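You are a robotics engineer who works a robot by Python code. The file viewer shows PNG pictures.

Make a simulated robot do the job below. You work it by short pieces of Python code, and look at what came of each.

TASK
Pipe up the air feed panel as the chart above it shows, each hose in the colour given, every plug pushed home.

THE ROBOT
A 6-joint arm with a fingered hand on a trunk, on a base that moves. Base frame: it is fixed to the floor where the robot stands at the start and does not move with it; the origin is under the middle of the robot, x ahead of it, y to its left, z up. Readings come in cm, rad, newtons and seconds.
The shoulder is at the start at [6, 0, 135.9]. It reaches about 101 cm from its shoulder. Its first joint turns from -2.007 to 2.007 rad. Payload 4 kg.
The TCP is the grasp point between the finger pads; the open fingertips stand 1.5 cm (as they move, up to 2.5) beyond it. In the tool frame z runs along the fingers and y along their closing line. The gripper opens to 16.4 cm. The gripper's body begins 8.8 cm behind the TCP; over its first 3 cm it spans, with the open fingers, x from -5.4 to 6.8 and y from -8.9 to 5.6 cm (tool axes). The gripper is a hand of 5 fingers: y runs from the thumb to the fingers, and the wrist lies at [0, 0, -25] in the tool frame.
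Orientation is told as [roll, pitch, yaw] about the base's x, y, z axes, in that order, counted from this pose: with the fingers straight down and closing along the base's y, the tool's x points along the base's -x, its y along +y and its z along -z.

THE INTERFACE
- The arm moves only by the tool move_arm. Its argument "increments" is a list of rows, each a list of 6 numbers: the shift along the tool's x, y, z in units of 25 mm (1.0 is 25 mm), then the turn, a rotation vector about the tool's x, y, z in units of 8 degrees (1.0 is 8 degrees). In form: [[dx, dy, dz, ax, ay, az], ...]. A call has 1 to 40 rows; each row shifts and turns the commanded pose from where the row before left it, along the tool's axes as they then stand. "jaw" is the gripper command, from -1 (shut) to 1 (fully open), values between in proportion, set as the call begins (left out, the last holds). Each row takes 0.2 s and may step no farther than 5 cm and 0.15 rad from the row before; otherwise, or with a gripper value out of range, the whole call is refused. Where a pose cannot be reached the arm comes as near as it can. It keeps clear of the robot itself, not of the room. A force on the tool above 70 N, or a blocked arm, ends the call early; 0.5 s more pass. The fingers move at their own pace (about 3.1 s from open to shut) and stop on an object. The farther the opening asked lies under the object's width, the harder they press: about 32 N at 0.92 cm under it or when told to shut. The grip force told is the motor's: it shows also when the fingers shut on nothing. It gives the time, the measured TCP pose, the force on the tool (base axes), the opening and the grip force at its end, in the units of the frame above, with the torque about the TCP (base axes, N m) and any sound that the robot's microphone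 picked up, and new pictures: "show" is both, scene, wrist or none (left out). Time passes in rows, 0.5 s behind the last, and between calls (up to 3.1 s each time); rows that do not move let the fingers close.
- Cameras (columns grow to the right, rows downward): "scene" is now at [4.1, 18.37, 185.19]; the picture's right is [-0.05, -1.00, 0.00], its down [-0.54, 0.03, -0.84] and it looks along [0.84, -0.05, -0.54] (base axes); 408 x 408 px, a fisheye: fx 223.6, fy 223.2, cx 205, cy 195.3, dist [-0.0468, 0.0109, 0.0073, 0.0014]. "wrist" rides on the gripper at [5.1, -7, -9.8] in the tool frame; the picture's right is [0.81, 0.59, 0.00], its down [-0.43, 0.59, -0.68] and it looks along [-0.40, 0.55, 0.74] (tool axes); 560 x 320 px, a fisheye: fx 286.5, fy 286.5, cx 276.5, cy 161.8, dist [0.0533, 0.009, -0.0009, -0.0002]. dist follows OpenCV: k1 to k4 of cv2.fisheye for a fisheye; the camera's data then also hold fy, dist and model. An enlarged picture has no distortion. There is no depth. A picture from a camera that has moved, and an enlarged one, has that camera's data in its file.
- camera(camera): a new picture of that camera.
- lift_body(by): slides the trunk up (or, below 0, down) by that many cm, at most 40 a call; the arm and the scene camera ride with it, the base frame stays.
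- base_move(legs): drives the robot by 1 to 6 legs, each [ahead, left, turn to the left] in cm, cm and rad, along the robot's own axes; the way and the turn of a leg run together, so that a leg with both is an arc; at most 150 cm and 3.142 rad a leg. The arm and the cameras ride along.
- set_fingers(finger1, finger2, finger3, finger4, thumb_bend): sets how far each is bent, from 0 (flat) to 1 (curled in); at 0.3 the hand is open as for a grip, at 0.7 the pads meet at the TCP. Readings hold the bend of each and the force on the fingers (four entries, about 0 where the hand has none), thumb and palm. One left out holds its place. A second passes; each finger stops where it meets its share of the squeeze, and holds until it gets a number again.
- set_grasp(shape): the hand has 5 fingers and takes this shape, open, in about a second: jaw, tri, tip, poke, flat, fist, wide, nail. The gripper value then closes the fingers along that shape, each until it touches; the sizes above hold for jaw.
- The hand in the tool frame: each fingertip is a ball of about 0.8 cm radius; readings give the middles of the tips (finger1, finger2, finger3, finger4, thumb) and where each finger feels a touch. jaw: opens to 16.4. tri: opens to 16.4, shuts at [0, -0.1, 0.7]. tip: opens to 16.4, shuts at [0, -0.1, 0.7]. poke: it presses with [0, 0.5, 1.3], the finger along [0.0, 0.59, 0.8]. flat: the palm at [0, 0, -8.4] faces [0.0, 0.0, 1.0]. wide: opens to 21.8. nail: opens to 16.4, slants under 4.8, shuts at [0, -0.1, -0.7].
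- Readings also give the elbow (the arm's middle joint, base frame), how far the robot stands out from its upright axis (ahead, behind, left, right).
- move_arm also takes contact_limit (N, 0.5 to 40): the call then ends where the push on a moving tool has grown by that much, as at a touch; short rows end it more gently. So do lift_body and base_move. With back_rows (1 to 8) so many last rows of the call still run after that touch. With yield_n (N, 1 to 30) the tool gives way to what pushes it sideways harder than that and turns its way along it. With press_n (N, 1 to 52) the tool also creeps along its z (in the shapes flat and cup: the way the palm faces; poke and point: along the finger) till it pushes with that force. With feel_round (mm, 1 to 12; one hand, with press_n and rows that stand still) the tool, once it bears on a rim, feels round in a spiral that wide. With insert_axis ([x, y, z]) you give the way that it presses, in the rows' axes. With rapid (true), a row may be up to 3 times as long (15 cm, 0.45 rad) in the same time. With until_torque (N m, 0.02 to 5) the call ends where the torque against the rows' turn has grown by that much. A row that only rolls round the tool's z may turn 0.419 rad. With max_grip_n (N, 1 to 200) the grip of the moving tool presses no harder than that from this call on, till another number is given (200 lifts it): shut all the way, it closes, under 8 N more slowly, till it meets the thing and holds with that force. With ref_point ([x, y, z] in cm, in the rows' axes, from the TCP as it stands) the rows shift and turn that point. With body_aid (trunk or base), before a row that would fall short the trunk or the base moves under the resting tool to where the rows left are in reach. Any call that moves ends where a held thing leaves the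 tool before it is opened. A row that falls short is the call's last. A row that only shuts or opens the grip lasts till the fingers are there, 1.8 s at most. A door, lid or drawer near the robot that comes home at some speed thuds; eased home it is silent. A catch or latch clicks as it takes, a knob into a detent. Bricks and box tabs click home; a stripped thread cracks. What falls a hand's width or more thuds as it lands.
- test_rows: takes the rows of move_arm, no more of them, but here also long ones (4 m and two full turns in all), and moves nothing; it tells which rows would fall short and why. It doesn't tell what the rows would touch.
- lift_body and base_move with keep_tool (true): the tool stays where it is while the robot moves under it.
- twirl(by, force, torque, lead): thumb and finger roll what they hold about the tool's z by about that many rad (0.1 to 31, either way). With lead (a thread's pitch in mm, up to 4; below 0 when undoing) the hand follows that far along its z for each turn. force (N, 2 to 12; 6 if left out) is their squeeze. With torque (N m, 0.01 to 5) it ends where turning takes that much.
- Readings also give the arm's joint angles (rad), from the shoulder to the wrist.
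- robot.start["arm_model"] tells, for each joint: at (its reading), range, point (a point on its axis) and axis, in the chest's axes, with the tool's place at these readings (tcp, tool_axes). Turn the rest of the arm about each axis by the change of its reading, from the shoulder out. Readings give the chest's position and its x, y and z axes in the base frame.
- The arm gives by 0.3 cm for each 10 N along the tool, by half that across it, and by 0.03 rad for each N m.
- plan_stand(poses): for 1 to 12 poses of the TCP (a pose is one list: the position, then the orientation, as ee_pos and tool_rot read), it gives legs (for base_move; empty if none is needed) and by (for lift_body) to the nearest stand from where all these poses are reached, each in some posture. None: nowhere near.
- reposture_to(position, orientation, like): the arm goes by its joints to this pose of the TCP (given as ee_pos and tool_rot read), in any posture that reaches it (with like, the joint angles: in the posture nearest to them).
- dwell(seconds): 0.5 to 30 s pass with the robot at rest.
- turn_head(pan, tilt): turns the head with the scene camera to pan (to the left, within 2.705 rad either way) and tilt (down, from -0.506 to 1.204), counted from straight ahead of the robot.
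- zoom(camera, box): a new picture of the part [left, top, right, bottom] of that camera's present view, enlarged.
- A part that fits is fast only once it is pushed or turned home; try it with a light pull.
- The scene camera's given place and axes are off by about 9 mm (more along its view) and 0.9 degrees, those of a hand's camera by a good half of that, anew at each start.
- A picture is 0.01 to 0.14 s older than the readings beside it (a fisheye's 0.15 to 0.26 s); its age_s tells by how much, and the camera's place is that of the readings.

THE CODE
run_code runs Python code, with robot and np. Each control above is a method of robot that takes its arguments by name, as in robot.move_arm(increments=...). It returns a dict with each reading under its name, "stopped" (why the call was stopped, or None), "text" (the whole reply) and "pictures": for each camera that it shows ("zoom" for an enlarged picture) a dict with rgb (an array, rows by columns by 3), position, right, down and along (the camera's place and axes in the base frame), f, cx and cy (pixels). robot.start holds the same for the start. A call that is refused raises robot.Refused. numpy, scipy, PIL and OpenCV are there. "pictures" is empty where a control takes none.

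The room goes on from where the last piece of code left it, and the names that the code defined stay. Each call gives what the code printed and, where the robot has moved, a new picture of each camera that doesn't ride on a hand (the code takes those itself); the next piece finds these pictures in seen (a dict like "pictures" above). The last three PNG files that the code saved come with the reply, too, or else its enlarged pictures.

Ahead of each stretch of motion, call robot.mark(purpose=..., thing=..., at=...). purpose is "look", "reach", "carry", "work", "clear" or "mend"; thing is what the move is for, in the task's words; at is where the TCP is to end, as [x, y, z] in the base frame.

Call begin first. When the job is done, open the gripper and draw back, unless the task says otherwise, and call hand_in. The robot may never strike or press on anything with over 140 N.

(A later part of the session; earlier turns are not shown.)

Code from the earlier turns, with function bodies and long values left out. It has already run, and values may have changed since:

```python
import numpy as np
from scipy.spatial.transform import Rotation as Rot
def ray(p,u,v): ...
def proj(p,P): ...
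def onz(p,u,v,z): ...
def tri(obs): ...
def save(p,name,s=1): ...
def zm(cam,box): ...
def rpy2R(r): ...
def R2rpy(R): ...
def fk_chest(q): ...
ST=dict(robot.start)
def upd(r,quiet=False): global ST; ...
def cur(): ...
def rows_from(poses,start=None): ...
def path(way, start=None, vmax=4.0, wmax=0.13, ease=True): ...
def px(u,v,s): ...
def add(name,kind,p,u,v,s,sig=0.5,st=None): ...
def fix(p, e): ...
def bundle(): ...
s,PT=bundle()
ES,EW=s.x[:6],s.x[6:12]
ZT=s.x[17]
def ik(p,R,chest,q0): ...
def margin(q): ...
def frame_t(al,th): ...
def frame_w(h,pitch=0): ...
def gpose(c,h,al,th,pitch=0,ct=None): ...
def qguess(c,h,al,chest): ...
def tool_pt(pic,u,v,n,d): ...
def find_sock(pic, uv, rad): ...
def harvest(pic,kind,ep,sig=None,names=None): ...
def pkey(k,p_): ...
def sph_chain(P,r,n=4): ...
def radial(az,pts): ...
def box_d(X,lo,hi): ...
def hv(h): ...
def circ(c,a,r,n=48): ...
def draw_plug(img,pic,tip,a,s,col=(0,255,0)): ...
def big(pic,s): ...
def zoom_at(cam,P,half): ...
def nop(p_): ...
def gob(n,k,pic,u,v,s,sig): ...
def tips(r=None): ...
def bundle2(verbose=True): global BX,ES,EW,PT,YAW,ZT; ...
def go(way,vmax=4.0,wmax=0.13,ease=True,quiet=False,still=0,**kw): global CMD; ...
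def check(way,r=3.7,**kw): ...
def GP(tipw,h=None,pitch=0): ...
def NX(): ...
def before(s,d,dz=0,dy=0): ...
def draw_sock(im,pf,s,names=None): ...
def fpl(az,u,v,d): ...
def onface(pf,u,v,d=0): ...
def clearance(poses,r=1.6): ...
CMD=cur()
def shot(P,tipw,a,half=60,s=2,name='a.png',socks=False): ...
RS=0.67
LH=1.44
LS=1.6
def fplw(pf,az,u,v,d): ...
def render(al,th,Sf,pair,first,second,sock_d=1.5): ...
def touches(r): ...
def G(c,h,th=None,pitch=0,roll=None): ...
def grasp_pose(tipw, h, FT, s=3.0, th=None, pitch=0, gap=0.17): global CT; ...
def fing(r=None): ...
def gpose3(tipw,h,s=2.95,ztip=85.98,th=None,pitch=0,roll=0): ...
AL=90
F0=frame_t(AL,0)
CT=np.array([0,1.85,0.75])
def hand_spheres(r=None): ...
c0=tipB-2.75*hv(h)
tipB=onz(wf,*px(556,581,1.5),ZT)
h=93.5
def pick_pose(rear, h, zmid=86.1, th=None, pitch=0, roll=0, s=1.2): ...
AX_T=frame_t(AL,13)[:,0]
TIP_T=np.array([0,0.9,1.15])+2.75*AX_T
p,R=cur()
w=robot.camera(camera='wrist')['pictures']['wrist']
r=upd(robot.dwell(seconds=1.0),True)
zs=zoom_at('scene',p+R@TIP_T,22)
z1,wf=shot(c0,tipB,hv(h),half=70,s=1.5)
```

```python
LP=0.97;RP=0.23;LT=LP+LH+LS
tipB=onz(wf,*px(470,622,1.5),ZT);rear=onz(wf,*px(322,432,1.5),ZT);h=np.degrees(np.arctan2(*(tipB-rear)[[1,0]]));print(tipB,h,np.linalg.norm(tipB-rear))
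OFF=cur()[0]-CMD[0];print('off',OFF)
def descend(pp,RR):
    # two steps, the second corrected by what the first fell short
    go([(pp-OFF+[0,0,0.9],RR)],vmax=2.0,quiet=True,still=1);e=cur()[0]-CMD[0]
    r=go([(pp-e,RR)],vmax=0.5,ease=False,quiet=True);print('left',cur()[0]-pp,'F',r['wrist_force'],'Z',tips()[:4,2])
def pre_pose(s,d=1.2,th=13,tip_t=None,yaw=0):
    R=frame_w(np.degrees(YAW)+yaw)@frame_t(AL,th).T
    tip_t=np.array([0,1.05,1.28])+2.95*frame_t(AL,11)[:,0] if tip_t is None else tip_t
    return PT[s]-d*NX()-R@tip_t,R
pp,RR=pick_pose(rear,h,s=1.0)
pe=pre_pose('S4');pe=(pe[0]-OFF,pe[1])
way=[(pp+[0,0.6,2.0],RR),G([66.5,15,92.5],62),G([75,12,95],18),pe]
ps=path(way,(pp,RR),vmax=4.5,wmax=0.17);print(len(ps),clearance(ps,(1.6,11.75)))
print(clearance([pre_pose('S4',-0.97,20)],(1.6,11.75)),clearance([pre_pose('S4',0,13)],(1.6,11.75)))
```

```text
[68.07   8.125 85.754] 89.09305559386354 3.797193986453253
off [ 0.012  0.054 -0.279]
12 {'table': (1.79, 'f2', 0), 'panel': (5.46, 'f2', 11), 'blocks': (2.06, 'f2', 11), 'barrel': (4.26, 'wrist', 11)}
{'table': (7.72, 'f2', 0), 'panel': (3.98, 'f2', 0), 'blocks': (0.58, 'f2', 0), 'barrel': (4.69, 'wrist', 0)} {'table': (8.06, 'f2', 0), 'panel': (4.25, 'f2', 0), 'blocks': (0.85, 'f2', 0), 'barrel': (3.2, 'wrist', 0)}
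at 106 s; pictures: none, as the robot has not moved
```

```python
import inspect
print(PT)
print(CMD, OFF)
print(ST.keys() if hasattr(ST,'keys') else ST)
s=robot.camera(camera='scene')['pictures']['scene']; w=robot.camera(camera='wrist')['pictures']['wrist']
save(s,'a.png',2.5); save(w,'b.png',2)
```

```text
{'LG': array([86.754, 29.701, 93.734]), 'S1': array([86.512, 20.127, 93.734]), 'S2': array([86.397, 15.537, 93.734]), 'S3': array([86.281, 10.937, 93.734]), 'S4': array([86.165,  6.347, 93.734]), 'RVin': array([85.868, -5.447, 93.734]), 'RVout': array([ 85.752, -10.038,  93.734]), 'DTin': array([ 85.478, -20.908,  93.734]), 'DTout': array([ 85.362, -25.498,  93.734]), 'STin': array([ 86.749,  29.511, 104.2  ]), 'STout': array([ 86.633,  24.916, 104.2  ]), 'GO': array([ 86.269,  10.453, 104.2  ]), 'DOWN': array([ 86.152,   5.847, 104.2  ]), 'AIR': array([ 86.036,   1.235, 104.2  ]), 'UP': array([ 85.92 ,  -3.357, 104.2  ]), 'HOME': array([ 85.805,  -7.936, 104.2  ]), 'SPin': array([ 86.699,  27.517, 114.686]), 'SPout': array([ 86.583,  22.924, 114.686]), 'PUSH': array([ 86.201,   7.786, 114.686]), 'PULL': array([ 85.571, -17.22 , 114.686]), 'B1L': array([48.894, 59.154, 85.754]), 'B2L': array([70.983, 66.893, 85.754]), 'B3R': array([ 71.774, -36.472,  85.755]), 'B4a': array([ 49.117, -42.033,  85.755]), 'BR': array([ 89.092, -31.965,  84.378]), 'R1L': array([62.619, 68.119, 85.753]), 'R2L': array([69.78 , 58.321, 85.755]), 'R3R': array([ 74.708, -46.557,  85.755]), 'TL': array([ 91.272,  36.102, 122.6  ]), 'Y1L': array([53.215, 54.653, 85.755]), 'Y2R': array([ 57.008, -28.819,  85.753]), 'corner': array([45.495, 73.225, 84.538]), 'B2Rr': array([76.345, 26.108, 85.731]), 'B2Rt': array([76.809, 22.245, 85.763])}
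(array([68.158,  3.396, 91.739]), array([[-0.998, -0.059, -0.014],
       [-0.061,  0.973,  0.225],
       [ 0.   ,  0.225, -0.974]])) [ 0.012  0.054 -0.279]
dict_keys(['stopped', 'text', 'clock', 'ee_pos', 'tool_rot', 'wrist_force', 'mean force', 'torque', 'grip_width', 'gripper_force', 'shape', 'bend', 'finger forces', 'fingertips', 'joint angles', 'elbow', 'trunk travel left (down, up)', 'robot x, y, heading', 'stands out', 'chest position', 'chest axes', 'head pan, tilt', 'pictures'])
at 106 s; pictures: a.png, b.png
```

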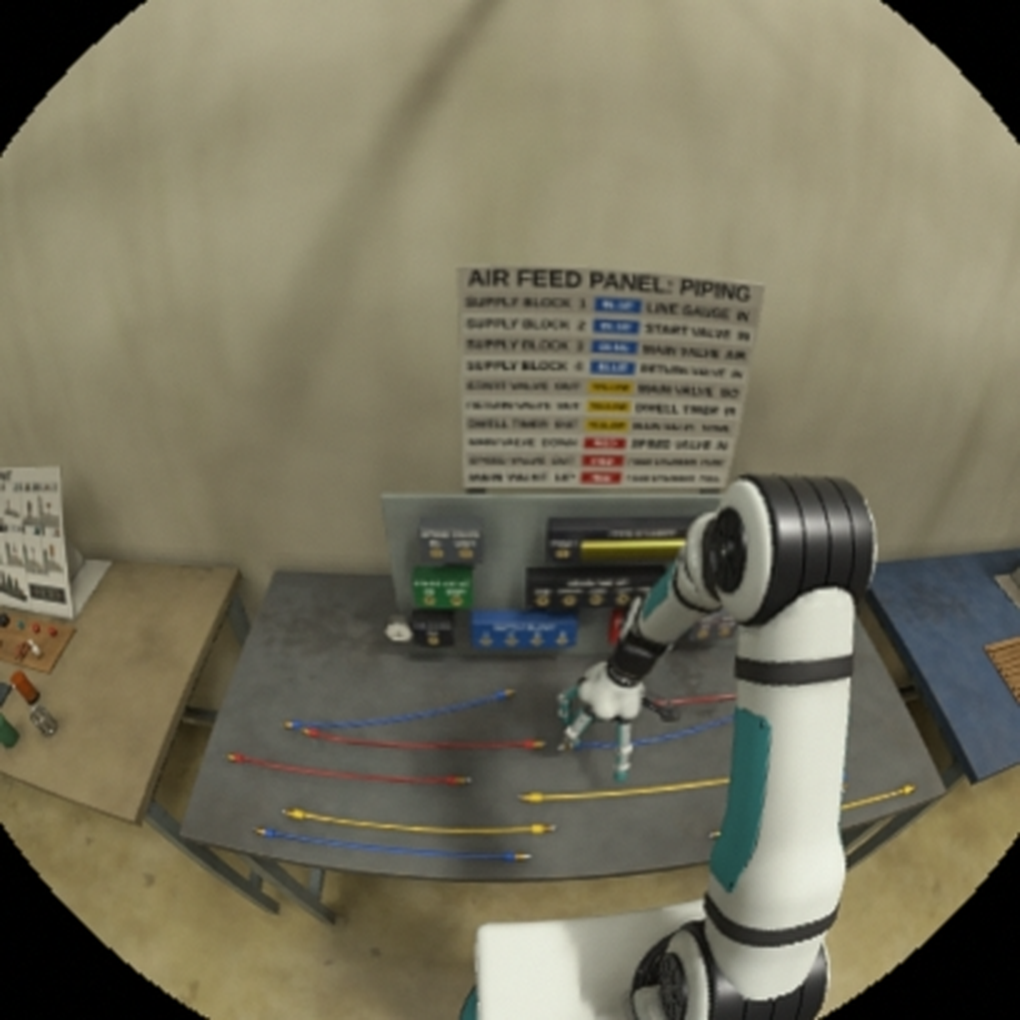

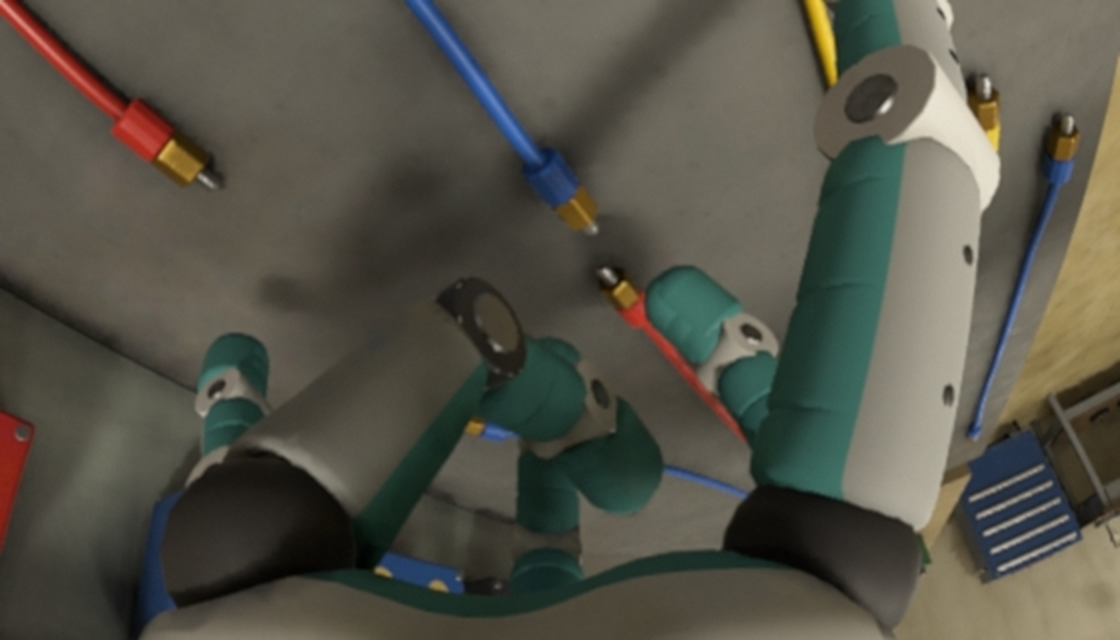

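```python
z,pf=shot(tipB-2*hv(h),tipB,hv(h),half=50,s=2,name='a.png')
pp,RR=pick_pose(rear,h,s=1.1)
print(pp,Rot.from_matrix(RR).as_euler('xyz'))
pe=pre_pose('S4');pe=(pe[0]-OFF,pe[1]);print(pe)
print(LP,LH,LS,LT,RP,RS,CT,F0)
```

```text
[67.996  3.457 86.415] [2.915 0.    3.126]
(array([80.696,  6.43 , 94.921]), array([[ 0.025,  0.974,  0.225],
       [ 1.   , -0.025, -0.006],
       [ 0.   ,  0.225, -0.974]]))
0.97 1.44 1.6 4.01 0.23 0.67 [0.   1.85 0.75] [[ 0.  0.  1.]
 [ 1.  0. -0.]
 [ 0.  1.  0.]]
at 106 s; pictures: a.png
```

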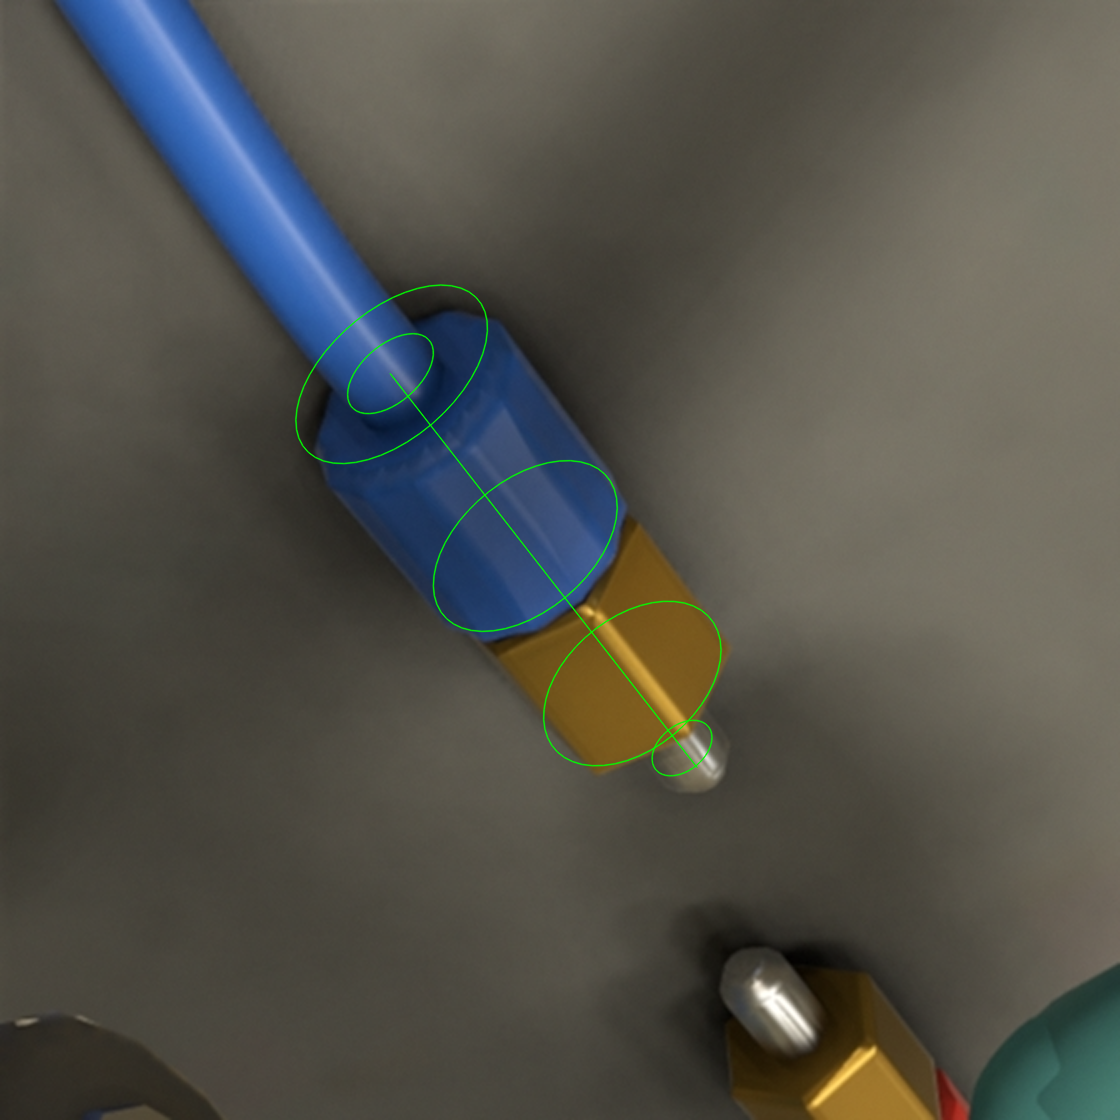

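```python
tipB=tipB+0.2*hv(h); rear=rear+0.2*hv(h)
pp,RR=pick_pose(rear,h,s=1.1)
robot.mark(purpose='reach',thing='blue hose, first plug',at=[float(x) for x in pp])
descend(pp,RR)
r=upd(robot.set_fingers(finger2=.69,finger3=.69));fing()
ok=min(r['finger forces'][1:3])>2.5
if ok:
    robot.mark(purpose='carry',thing='blue hose plug to SUPPLY BLOCK 4',at=[float(x) for x in pe[0]])
    way=[(pp+[0,.6,2],RR),G([66.5,15,92.5],62),G([75,12,95],18),pe]
    r=go(way,vmax=4.5,wmax=0.17,rapid=True);fing()
    p,R=cur()
    tip0=p+R@(np.array([0,1.05,1.28])+2.95*frame_t(AL,11)[:,0])
    z,pf=shot(tip0-1.2*NX(),tip0,NX(),half=60,s=2,name='a.png',socks=True)
    w=robot.camera(camera='wrist')['pictures']['wrist'];save(w,'b.png',2)
    s=robot.camera(camera='scene')['pictures']['scene'];save(s,'c.png',2.5)
```

```text
left [-0.089  0.043  0.035] F [0.2, -0.2, -1.4] Z [86.855 86.417 86.388 86.594]
t 109.4 stop: None pos [68.03, 3.77, 86.71] rot [0.227, 0.006, -0.009] F [0.1, 1.9, 5.4] T [0.09, 0.01, 0.01] w 11.73 gf 7.0 q [0.049, 0.742, 0.0, 1.967, 0.494, 0.496, -2.049]
  f 1 N 0.0 bend 0.0 u,z,v [-3.58 -1.12 11.22] Z 87.06 
  f 2 N 7.6 bend 0.63 u,z,v [1.33 1.12 1.26] Z 85.93 touch [1.34 1.16 0.73] Z 85.89
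  f 3 N 7.2 bend 0.63 u,z,v [ 1.3   1.11 -1.25] Z 85.91 touch [ 1.3   1.17 -0.67] Z 85.86
  f 4 N 0.0 bend 0.03 u,z,v [ -3.66  -1.1  -11.15] Z 86.89 
t 112.1 stop: None pos [80.63, 6.54, 94.76] rot [0.22, 0.003, -1.59] F [-0.1, 1.0, -0.5] T [-0.03, -0.02, 0.03] w 11.73 gf 4.9 q [-0.113, 0.686, 0.0, 1.754, -0.061, 0.482, 0.188]
   err [-0.066  0.11  -0.161] ff [4.7, 5.0] []
  f 1 N 0.0 bend 0.0 u,z,v [-3.58 -1.12 11.22] Z 95.11 
  f 2 N 4.7 bend 0.65 u,z,v [1.01 1.01 1.02] Z 94.00 touch [1.   1.41 0.32] Z 93.60
  f 3 N 5.0 bend 0.64 u,z,v [ 1.21  1.02 -1.17] Z 94.03 touch [ 1.08  1.22 -0.53] Z 93.80
  f 4 N 0.0 bend 0.02 u,z,v [ -3.66  -1.1  -11.15] Z 95.00
at 113 s; pictures: scene, a.png, b.png, c.png
```

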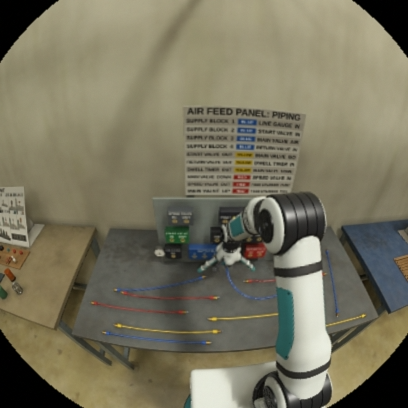

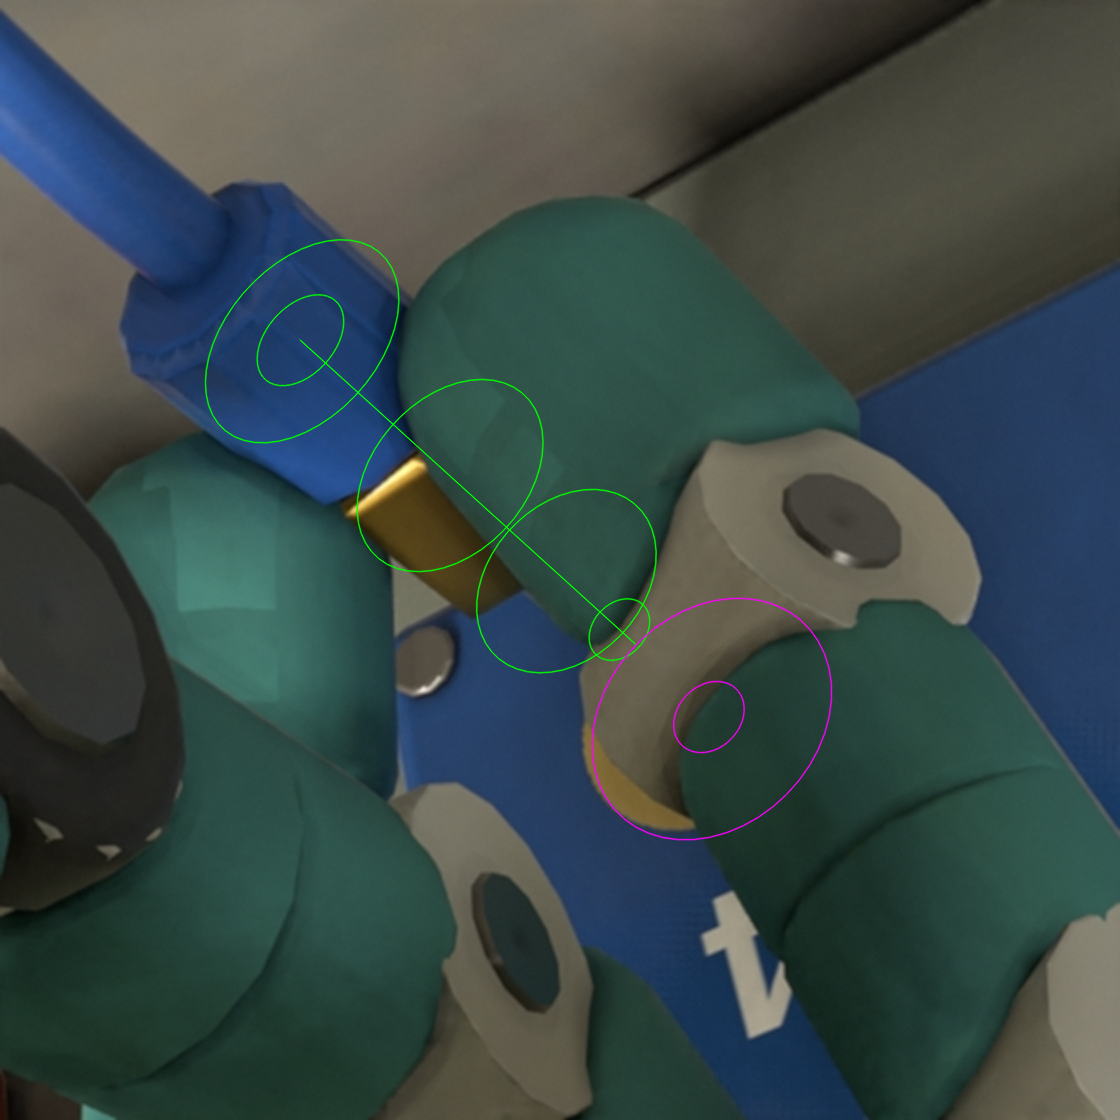

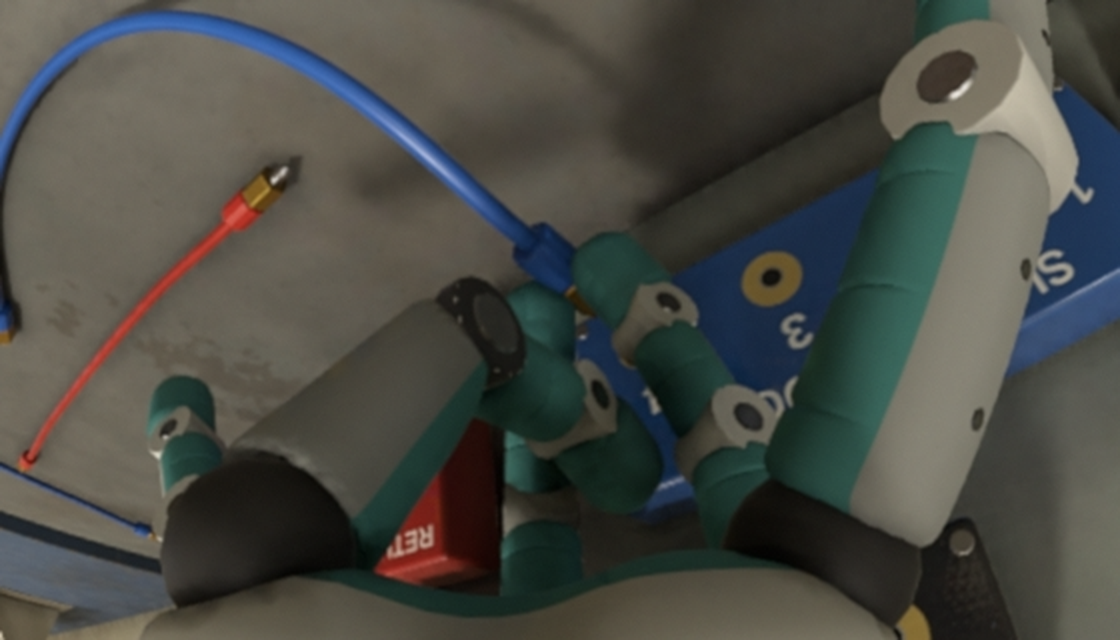

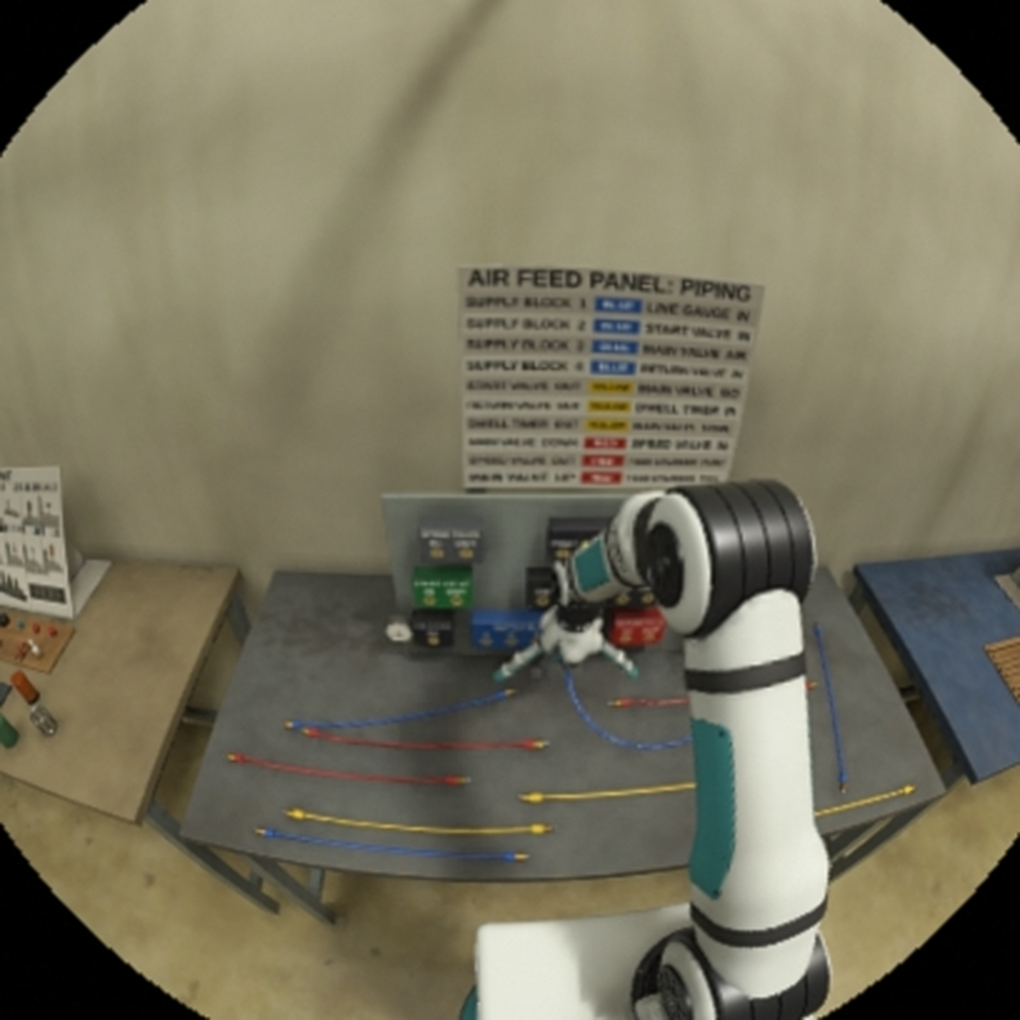

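```python
p,R=cur()
z=zoom_at('wrist',p+R@np.array([0,.6,1.3]),40);zf=fix(z,EW);save(z,'a.png',2)
print(z['rgb'].shape,z['f'],z['age_s'] if 'age_s' in z else None)
zs=zoom_at('scene',p+R@np.array([0,-1,1.]),25);save(zs,'b.png',2.5)
print(ST['text'])
```

```text
(560, 560, 3) 1961.6 0.211
clock: 112.1
ee_pos: [80.63, 6.54, 94.76]
tool_rot: [0.22, 0.003, -1.59]
wrist_force: [-0.1, 1.0, -0.5]
torque: [-0.03, -0.02, 0.03]
grip_width: 11.73
gripper_force: 4.9
shape: fingers
bend: [0.0, 0.65, 0.64, 0.02, 1.0]
finger forces: [0.0, 4.7, 5.0, 0.0, 0.0, 0.0]
fingertips: [[11.22, -3.58, -1.12], [1.02, 1.01, 1.01], [-1.17, 1.21, 1.02], [-11.15, -3.66, -1.1], [0.05, 2.9, -4.05]]
touch: [-, [0.32, 1.0, 1.41], [-0.53, 1.08, 1.22], -, -]
joint angles: [-0.113, 0.686, 0.0, 1.754, -0.061, 0.482, 0.188]
elbow: [45.75, 2.91, 147.71]
joints allow a turn about the tool's z of: [2.793, -3.142]
trunk travel left (down, up): [-75.7, 23.3]
robot x, y, heading: [14.47, 0.01, 0.008]
stands out: [69.7, 33.2, 30.8, 30.8]
chest position: [15.09, 0.22, 122.96]
chest axes: [[1.0, 0.0046, -0.0019], [-0.0046, 1.0, -0.0011], [0.0019, 0.0011, 1.0]]
head pan, tilt: [-0.052, 0.572]
at 113 s; pictures: a.png, b.png
```

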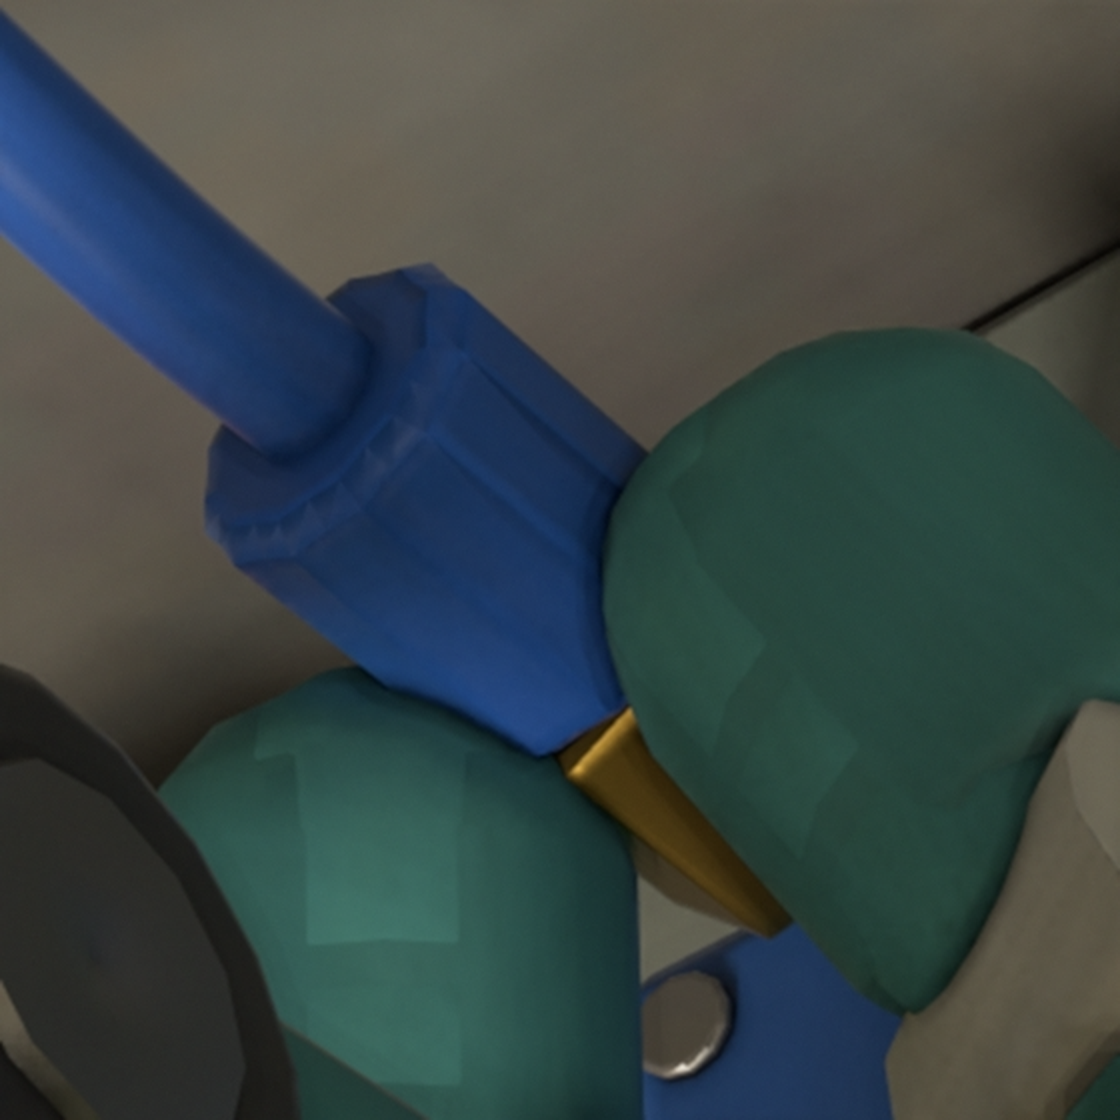

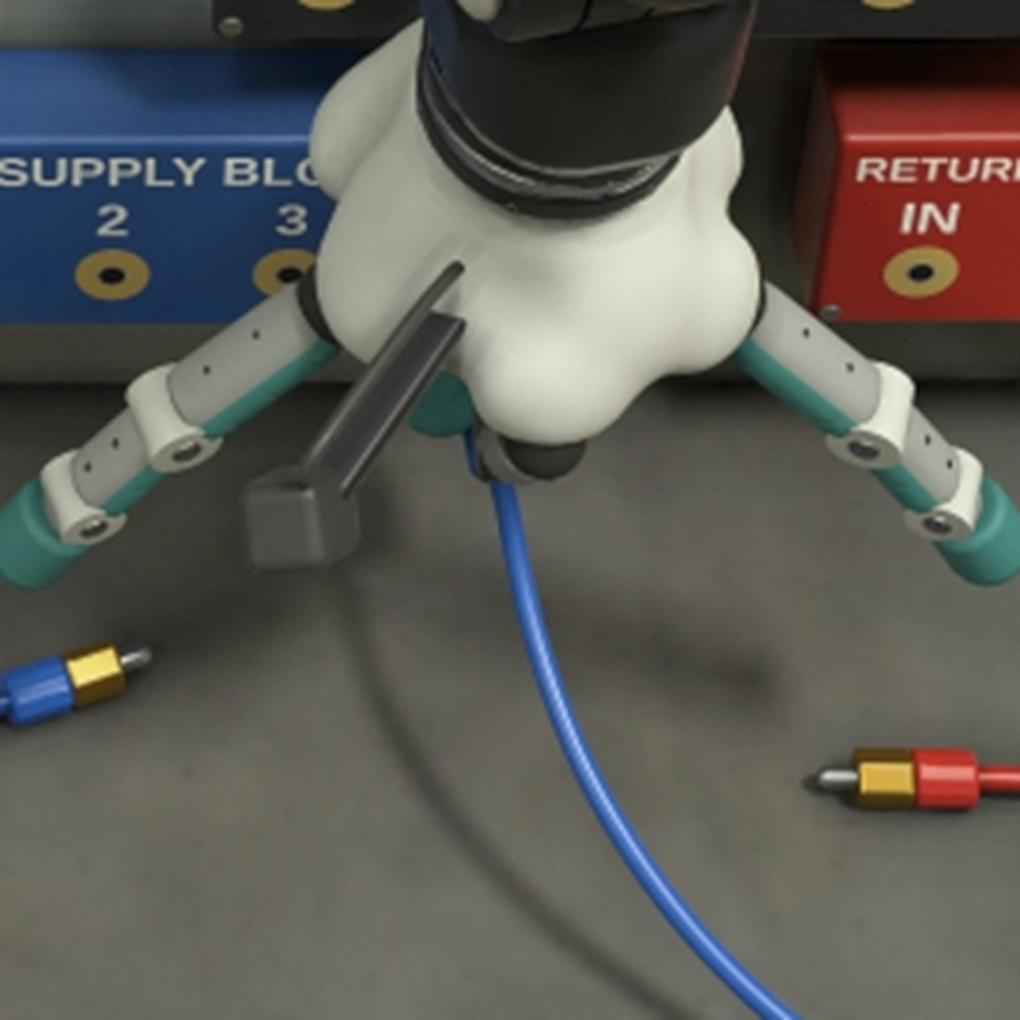

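```python
zsf=fix(zs,ES)
for nm,(u,v) in dict(tip=(817,779),hexf=(857,779),hs=(914,779),rear=(978,779)).items():
    print(nm,onz(zsf,*px(u,v,2.5),ZT))
Pc=onz(zsf,*px(900,779,2.5),ZT)
zr=zoom_at('wrist',Pc,32);zrf=fix(zr,EW);save(zr,'a.png',2)
zr2=zoom_at('scene',Pc,12);zr2f=fix(zr2,ES);save(zr2,'b.png',2.5)
z3=zoom_at('wrist',PT['S3'],30);z3f=fix(z3,EW);im=big(z3,2);draw_sock(im,z3f,2);save(im,'c.png')
```

```text
tip [76.638 -1.789 85.754]
hexf [76.605 -2.792 85.754]
hs [76.558 -4.222 85.754]
rear [76.506 -5.83  85.754]
at 113 s; pictures: a.png, b.png, c.png
```

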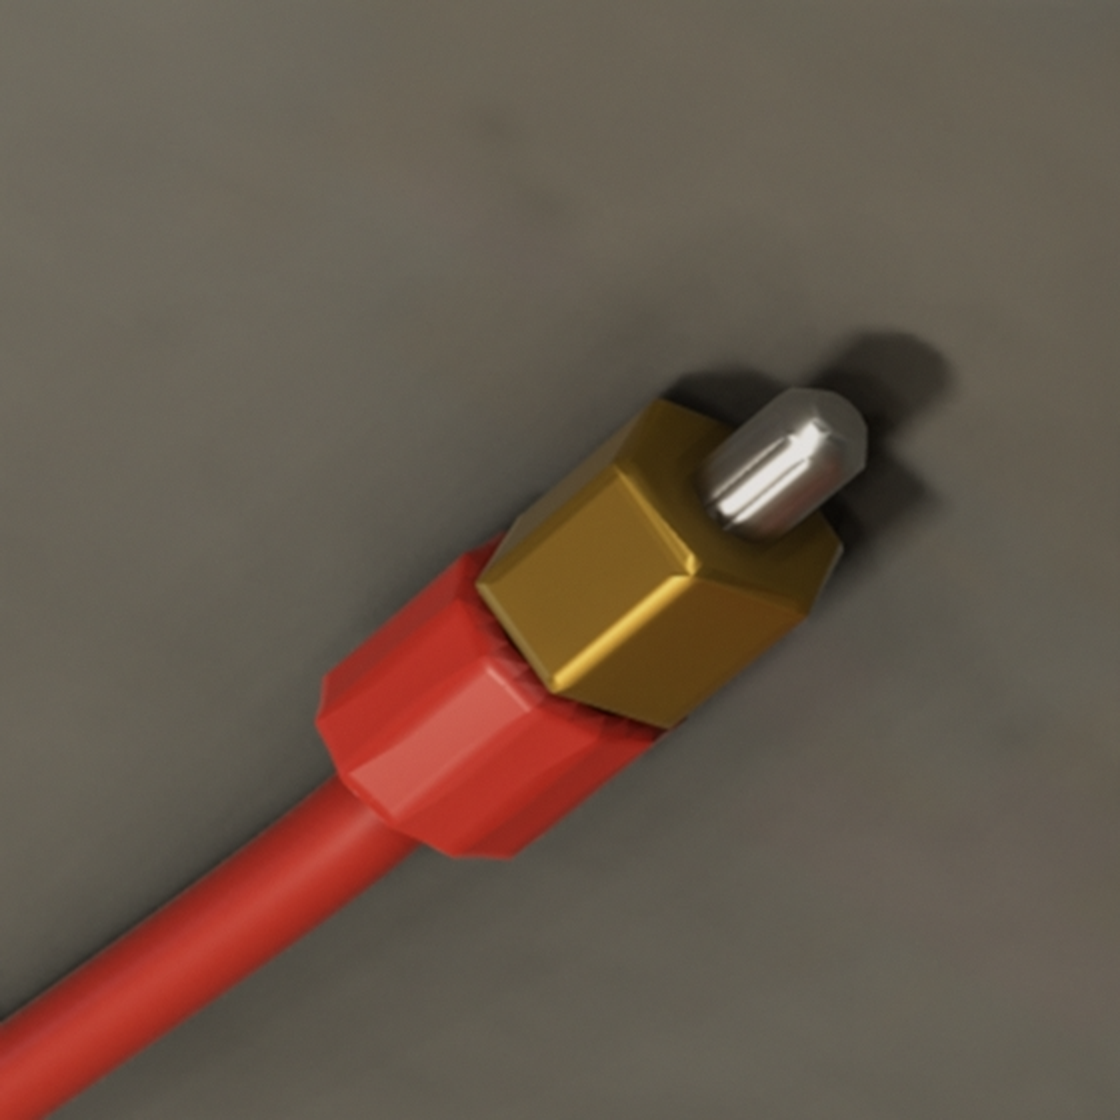

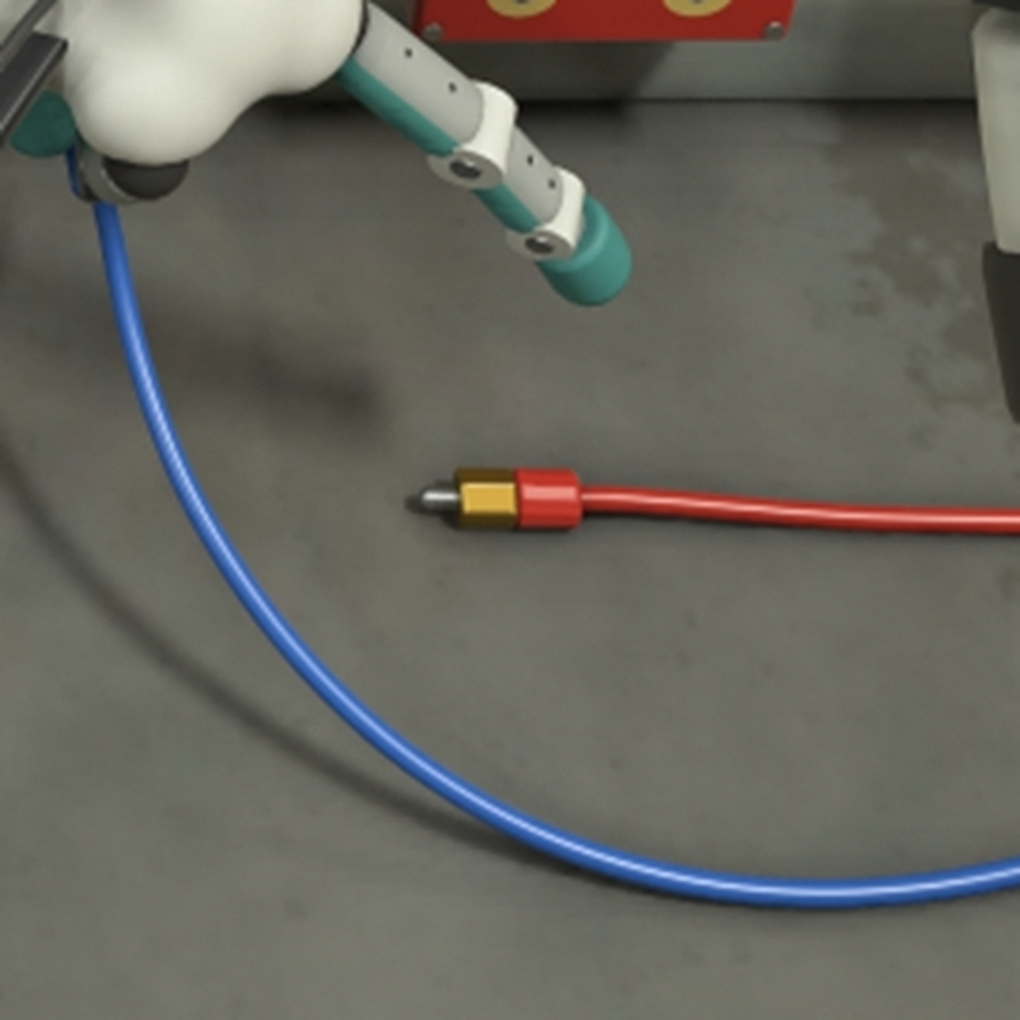

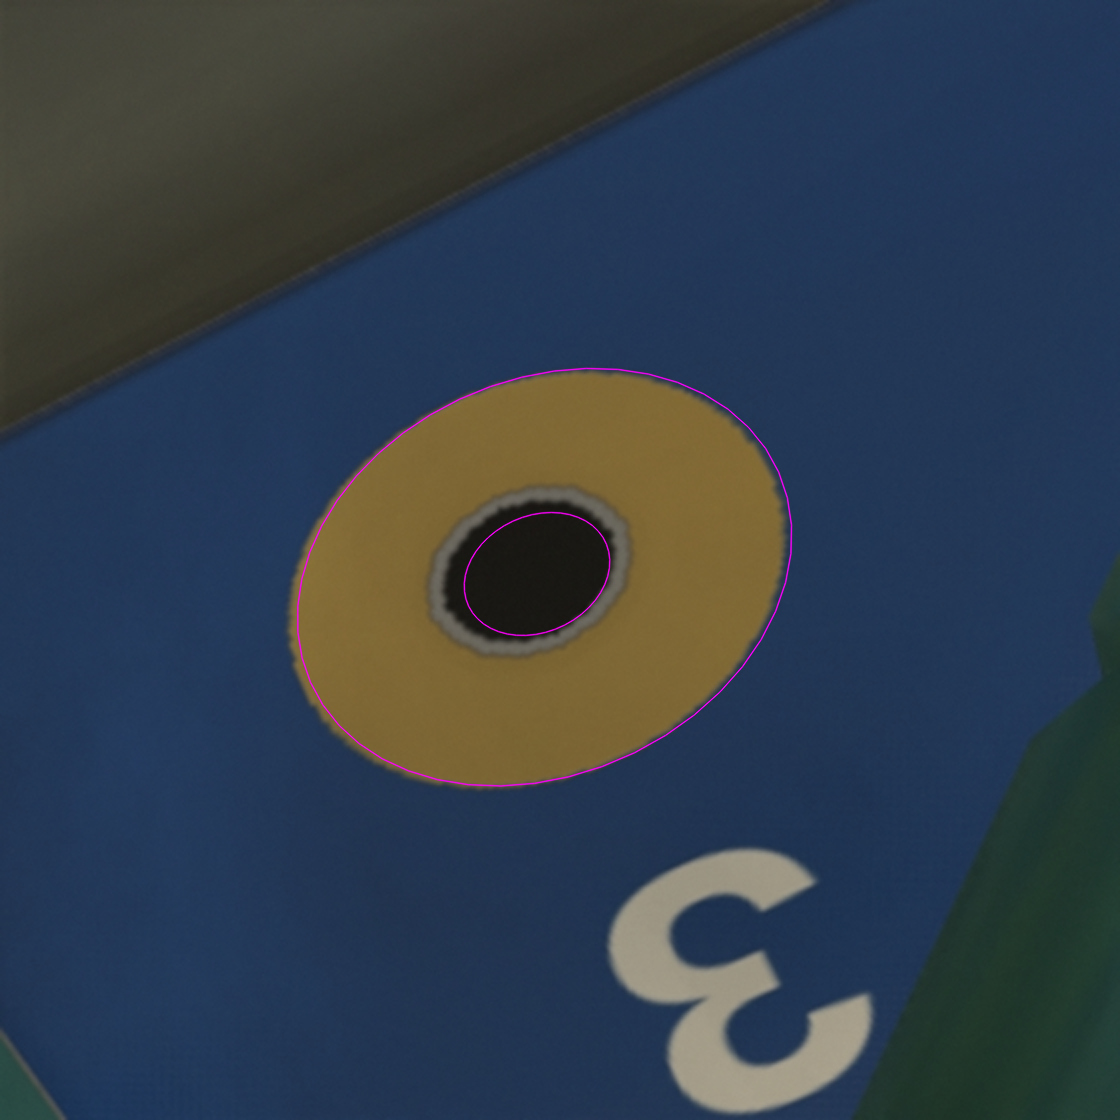

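```python
from scipy.optimize import least_squares
from scipy.spatial import ConvexHull
def axes_of(a):
    l=np.cross([0,0,1.],a);l/=np.linalg.norm(l);return l,np.cross(a,l)
def dirv(h,p): h,p=np.radians([h,p]);return np.array([np.cos(h)*np.cos(p),np.sin(h)*np.cos(p),np.sin(p)])
def ringp(tip,a,d,r,ang):
    l,u=axes_of(a);ang=np.atleast_1d(ang);return tip-d*a+r*(np.cos(ang)[:,None]*l+np.sin(ang)[:,None]*u)
def hull_d(P,Q):
    H=ConvexHull(P);return (Q@H.equations[:,:2].T+H.equations[:,2]).max(1)
A12=np.linspace(0,2*np.pi,24,endpoint=False)
def P2(l,s=2): return (np.array(l,float)+.5)/s-.5
fr=P2([(668,400),(622,465),(692,575),(808,615),(843,545)]);re=P2([(478,585),(553,690),(668,728)])
sil=P2([(505,530),(468,550),(400,608),(327,675),(317,718),(345,783),(400,830),(455,855),(508,858),(600,785),(660,733)])
pin=P2([(740,422),(790,390),(830,391),(862,415),(866,460),(820,508)])
def res(x):
    tip=np.array([x[0],x[1],x[9]]);a=dirv(x[2],0);ro=x[3];lp,lh,ls,rh,rs,rp=x[4],x[5],x[6],x[7],x[8],x[10]
    r=[(proj(zrf,ringp(tip,a,lp,rh,ro+SG*np.arange(5)*np.pi/3))-fr).ravel(),(proj(zrf,ringp(tip,a,lp+lh,rh,ro+SG*np.arange(1,4)*np.pi/3))-re).ravel()]
    V=np.vstack([ringp(tip,a,lp+lh+.1,rs,A12),ringp(tip,a,lp+lh,rs-.1,A12),ringp(tip,a,lp+lh+ls-.1,rs,A12),ringp(tip,a,lp+lh+ls,rs-.1,A12)])
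    r.append(hull_d(proj(zrf,V),sil))
    V=np.vstack([ringp(tip,a,rp*(1-np.cos(t)),rp*np.sin(t),A12) for t in np.linspace(0,np.pi/2,6)]+[ringp(tip,a,lp,rp,A12)])
    r.append(hull_d(proj(zrf,V),pin));r.append([(x[9]-ZT)*30,(lp+lh+ls-4.02)*50])
    return np.concatenate(r)
best=None
for SG in(1,-1):
  for ro in np.arange(6)*np.pi/3:
    o=least_squares(res,[76.64,-1.8,88,ro,1,1.4,1.6,.7,.7,ZT,.24])
    if best is None or o.cost<best[0].cost: best=(o,SG)
o,SG=best;print(SG,o.x,np.sqrt(2*o.cost/len(o.fun)),np.round(o.fun,1))
```

```text
1 [76.783 -1.83  86.677  2.484  1.005  1.304  1.674 -0.678  0.678 85.732  0.284] 1.180141101208513 [-3.6 -0.5 -0.8 -1.3  2.  -1.6 -0.3 -1.4 -0.3  1.4  0.  -0.5 -0.   0.  -1.1 -0.9  0.1  0.9  1.2  0.2 -0.8 -0.2 -1.2 -0.1  1.6 -0.4 -1.9  1.7 -0.3
 -0.2 -0.  -1.6 -0.6 -0.7 -1.8]
at 113 s; pictures: none, as the robot has not moved
```

```python
LP,LH,LS,LT,RP,RS=1.005,1.31,1.67,3.985,0.28,0.68
def sleeveV(tip,a): return np.vstack([ringp(tip,a,LP+LH+.1,RS,A12),ringp(tip,a,LP+LH,RS-.1,A12),ringp(tip,a,LT-.1,RS,A12),ringp(tip,a,LT,RS-.1,A12)])
def pinV(tip,a): return np.vstack([ringp(tip,a,RP*(1-np.cos(t)),RP*np.sin(t),A12) for t in np.linspace(0.05,np.pi/2,5)]+[ringp(tip,a,LP,RP,A12)])
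def polyd(C,Q):
    # signed distance of points Q to polyline C
    A=C[:-1];B=C[1:];D=B-A;L=(D**2).sum(1)
    t=np.clip(((Q[:,None]-A)*D).sum(2)/L,0,1);E=Q[:,None]-(A+t[...,None]*D);d=np.linalg.norm(E,axis=2);j=d.argmin(1);i=np.arange(len(Q))
    return d[i,j]*np.sign(D[j,0]*E[i,j,1]-D[j,1]*E[i,j,0])
def hoseC(tip,a,k,L=9):
    l,u=axes_of(a);s=np.linspace(0,L,28)[:,None]
    return tip-LT*a-s*a+(k[0]*s**2/2+k[2]*s**3/6)*l+(k[1]*s**2/2+k[3]*s**3/6)*u
def fit_hand(wf,sil=(),corn=(),hose_w=(),pin=(),rearc=None,sf=None,hose_s=(),r=None,show=True):
    r=r or ST;p=np.array(r['ee_pos']);R=rpy2R(r['tool_rot']);T=p+np.array(r['fingertips'])@R.T;mid=(T[1]+T[2])/2
    pxcm=wf['f']/14
    def res(x):
        tip=x[:3];a=dirv(x[3],x[4]);out=[]
        if len(sil): out.append(hull_d(proj(wf,sleeveV(tip,a)),sil)/pxcm/.015)
        if len(pin): out.append(hull_d(proj(wf,pinV(tip,a)),pin)/pxcm/.01)
        for (d,k,uv) in corn: out.append((proj(wf,ringp(tip,a,d,RS,x[5]+k*np.pi/3))[0]-uv)/pxcm/.02)
        if rearc is not None: out.append((proj(wf,tip-LT*a)-rearc)/pxcm/.04)
        C=hoseC(tip,a,x[6:10])
        if len(hose_w): out.append(polyd(proj(wf,C),hose_w)/pxcm/.02)
        if len(hose_s): out.append((polyd(proj(sf,C),hose_s)/(sf['f']/103)+x[10])/.03)
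        l,u=axes_of(a);e=mid-tip
        out.append([(e@l)/.07,(e@u-.2)/.2,x[10]/.1]);out.append(x[6:8]/.1);out.append(x[8:10]/.02)
        return np.concatenate([np.ravel(o) for o in out])
    a0=R@frame_t(AL,11)[:,0];h0=np.degrees(np.arctan2(a0[1],a0[0]));best=None
    for ro in(np.arange(6)*np.pi/3 if len(corn) else [0]):
        o=least_squares(res,np.r_[mid+2.5*a0-[0,0,.2],h0,0,ro,0,0,0,0,0])
        if best is None or o.cost<best.cost: best=o
    x=best.x;J=best.jac;cov=np.linalg.inv(J.T@J+1e-6*np.eye(len(x)));tip=x[:3];a=dirv(x[3],x[4]);l,u=axes_of(a);e=mid-tip
    if show: print('tip',tip,'head %.1f pitch %.1f'%(x[3],x[4]),'sd',np.sqrt(np.diag(cov))[:5],'rms %.2f'%np.sqrt(np.mean(best.fun**2)),'pinch from tip %.2f lat %.2f up %.2f'%(-e@a,e@l,e@u),'k',x[6:])
    return tip,a,best
sil=P2([(330,297),(352,280),(430,264),(540,358),(645,450),(218,430),(207,490),(210,530),(240,568),(310,628),(355,665)])
for sg in(1,-1):
  corn=[(LP+LH,0,P2((570,778))),(LP,0,P2((772,937)))]
  hw=P2([(20,137),(100,208),(180,277),(250,337)])
  hs=P2([(503,492),(510,540),(523,600),(544,680)],2.5)
  tip,a,o=fit_hand(zf,sil,corn,hw,rearc=P2((297,380)),sf=zsf,hose_s=hs)
  break
print(np.round(o.fun,1))
tip2,a2,o2=fit_hand(zf,sil,corn,hw,rearc=P2((297,380)))
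tip2,a2,o2=fit_hand(zf,sil,(),hw,rearc=P2((297,380)),sf=zsf,hose_s=hs)
im=big(z,2);draw_plug(im,zf,tip,a,2);save(im,'a.png')
print('to socket',PT['S4']-tip)
```

```text
tip [84.258  6.499 93.848] head 2.5 pitch 6.2 sd [0.048 0.052 0.065 1.011 1.436] rms 0.66 pinch from tip 2.29 lat 0.05 up 0.41 k [ 0.011 -0.009 -0.012  0.003  0.008]
[-0.9  0.2  0.4 -0.8 -0.  -0.4 -0.5 -0.4 -0.1  0.5  0.6  0.3 -0.  -0.   0.9  2.   1.7  0.1 -0.   0.1  0.3 -0.6  0.8 -0.2 -0.   0.7  1.1  0.1  0.1
 -0.1 -0.6  0.1]
tip [84.26   6.511 93.853] head 2.8 pitch 6.4 sd [0.05  0.054 0.066 1.11  1.547] rms 0.67 pinch from tip 2.30 lat 0.05 up 0.42 k [ 0.012 -0.007 -0.     0.     0.   ]
tip [84.176  6.658 94.212] head 5.4 pitch 12.5 sd [0.065 0.092 0.168 1.85  3.194] rms 0.55 pinch from tip 2.24 lat -0.00 up 0.29 k [ 0.039  0.06  -0.014  0.005 -0.037]
to socket [ 1.907 -0.152 -0.114]
at 113 s; pictures: a.png
```

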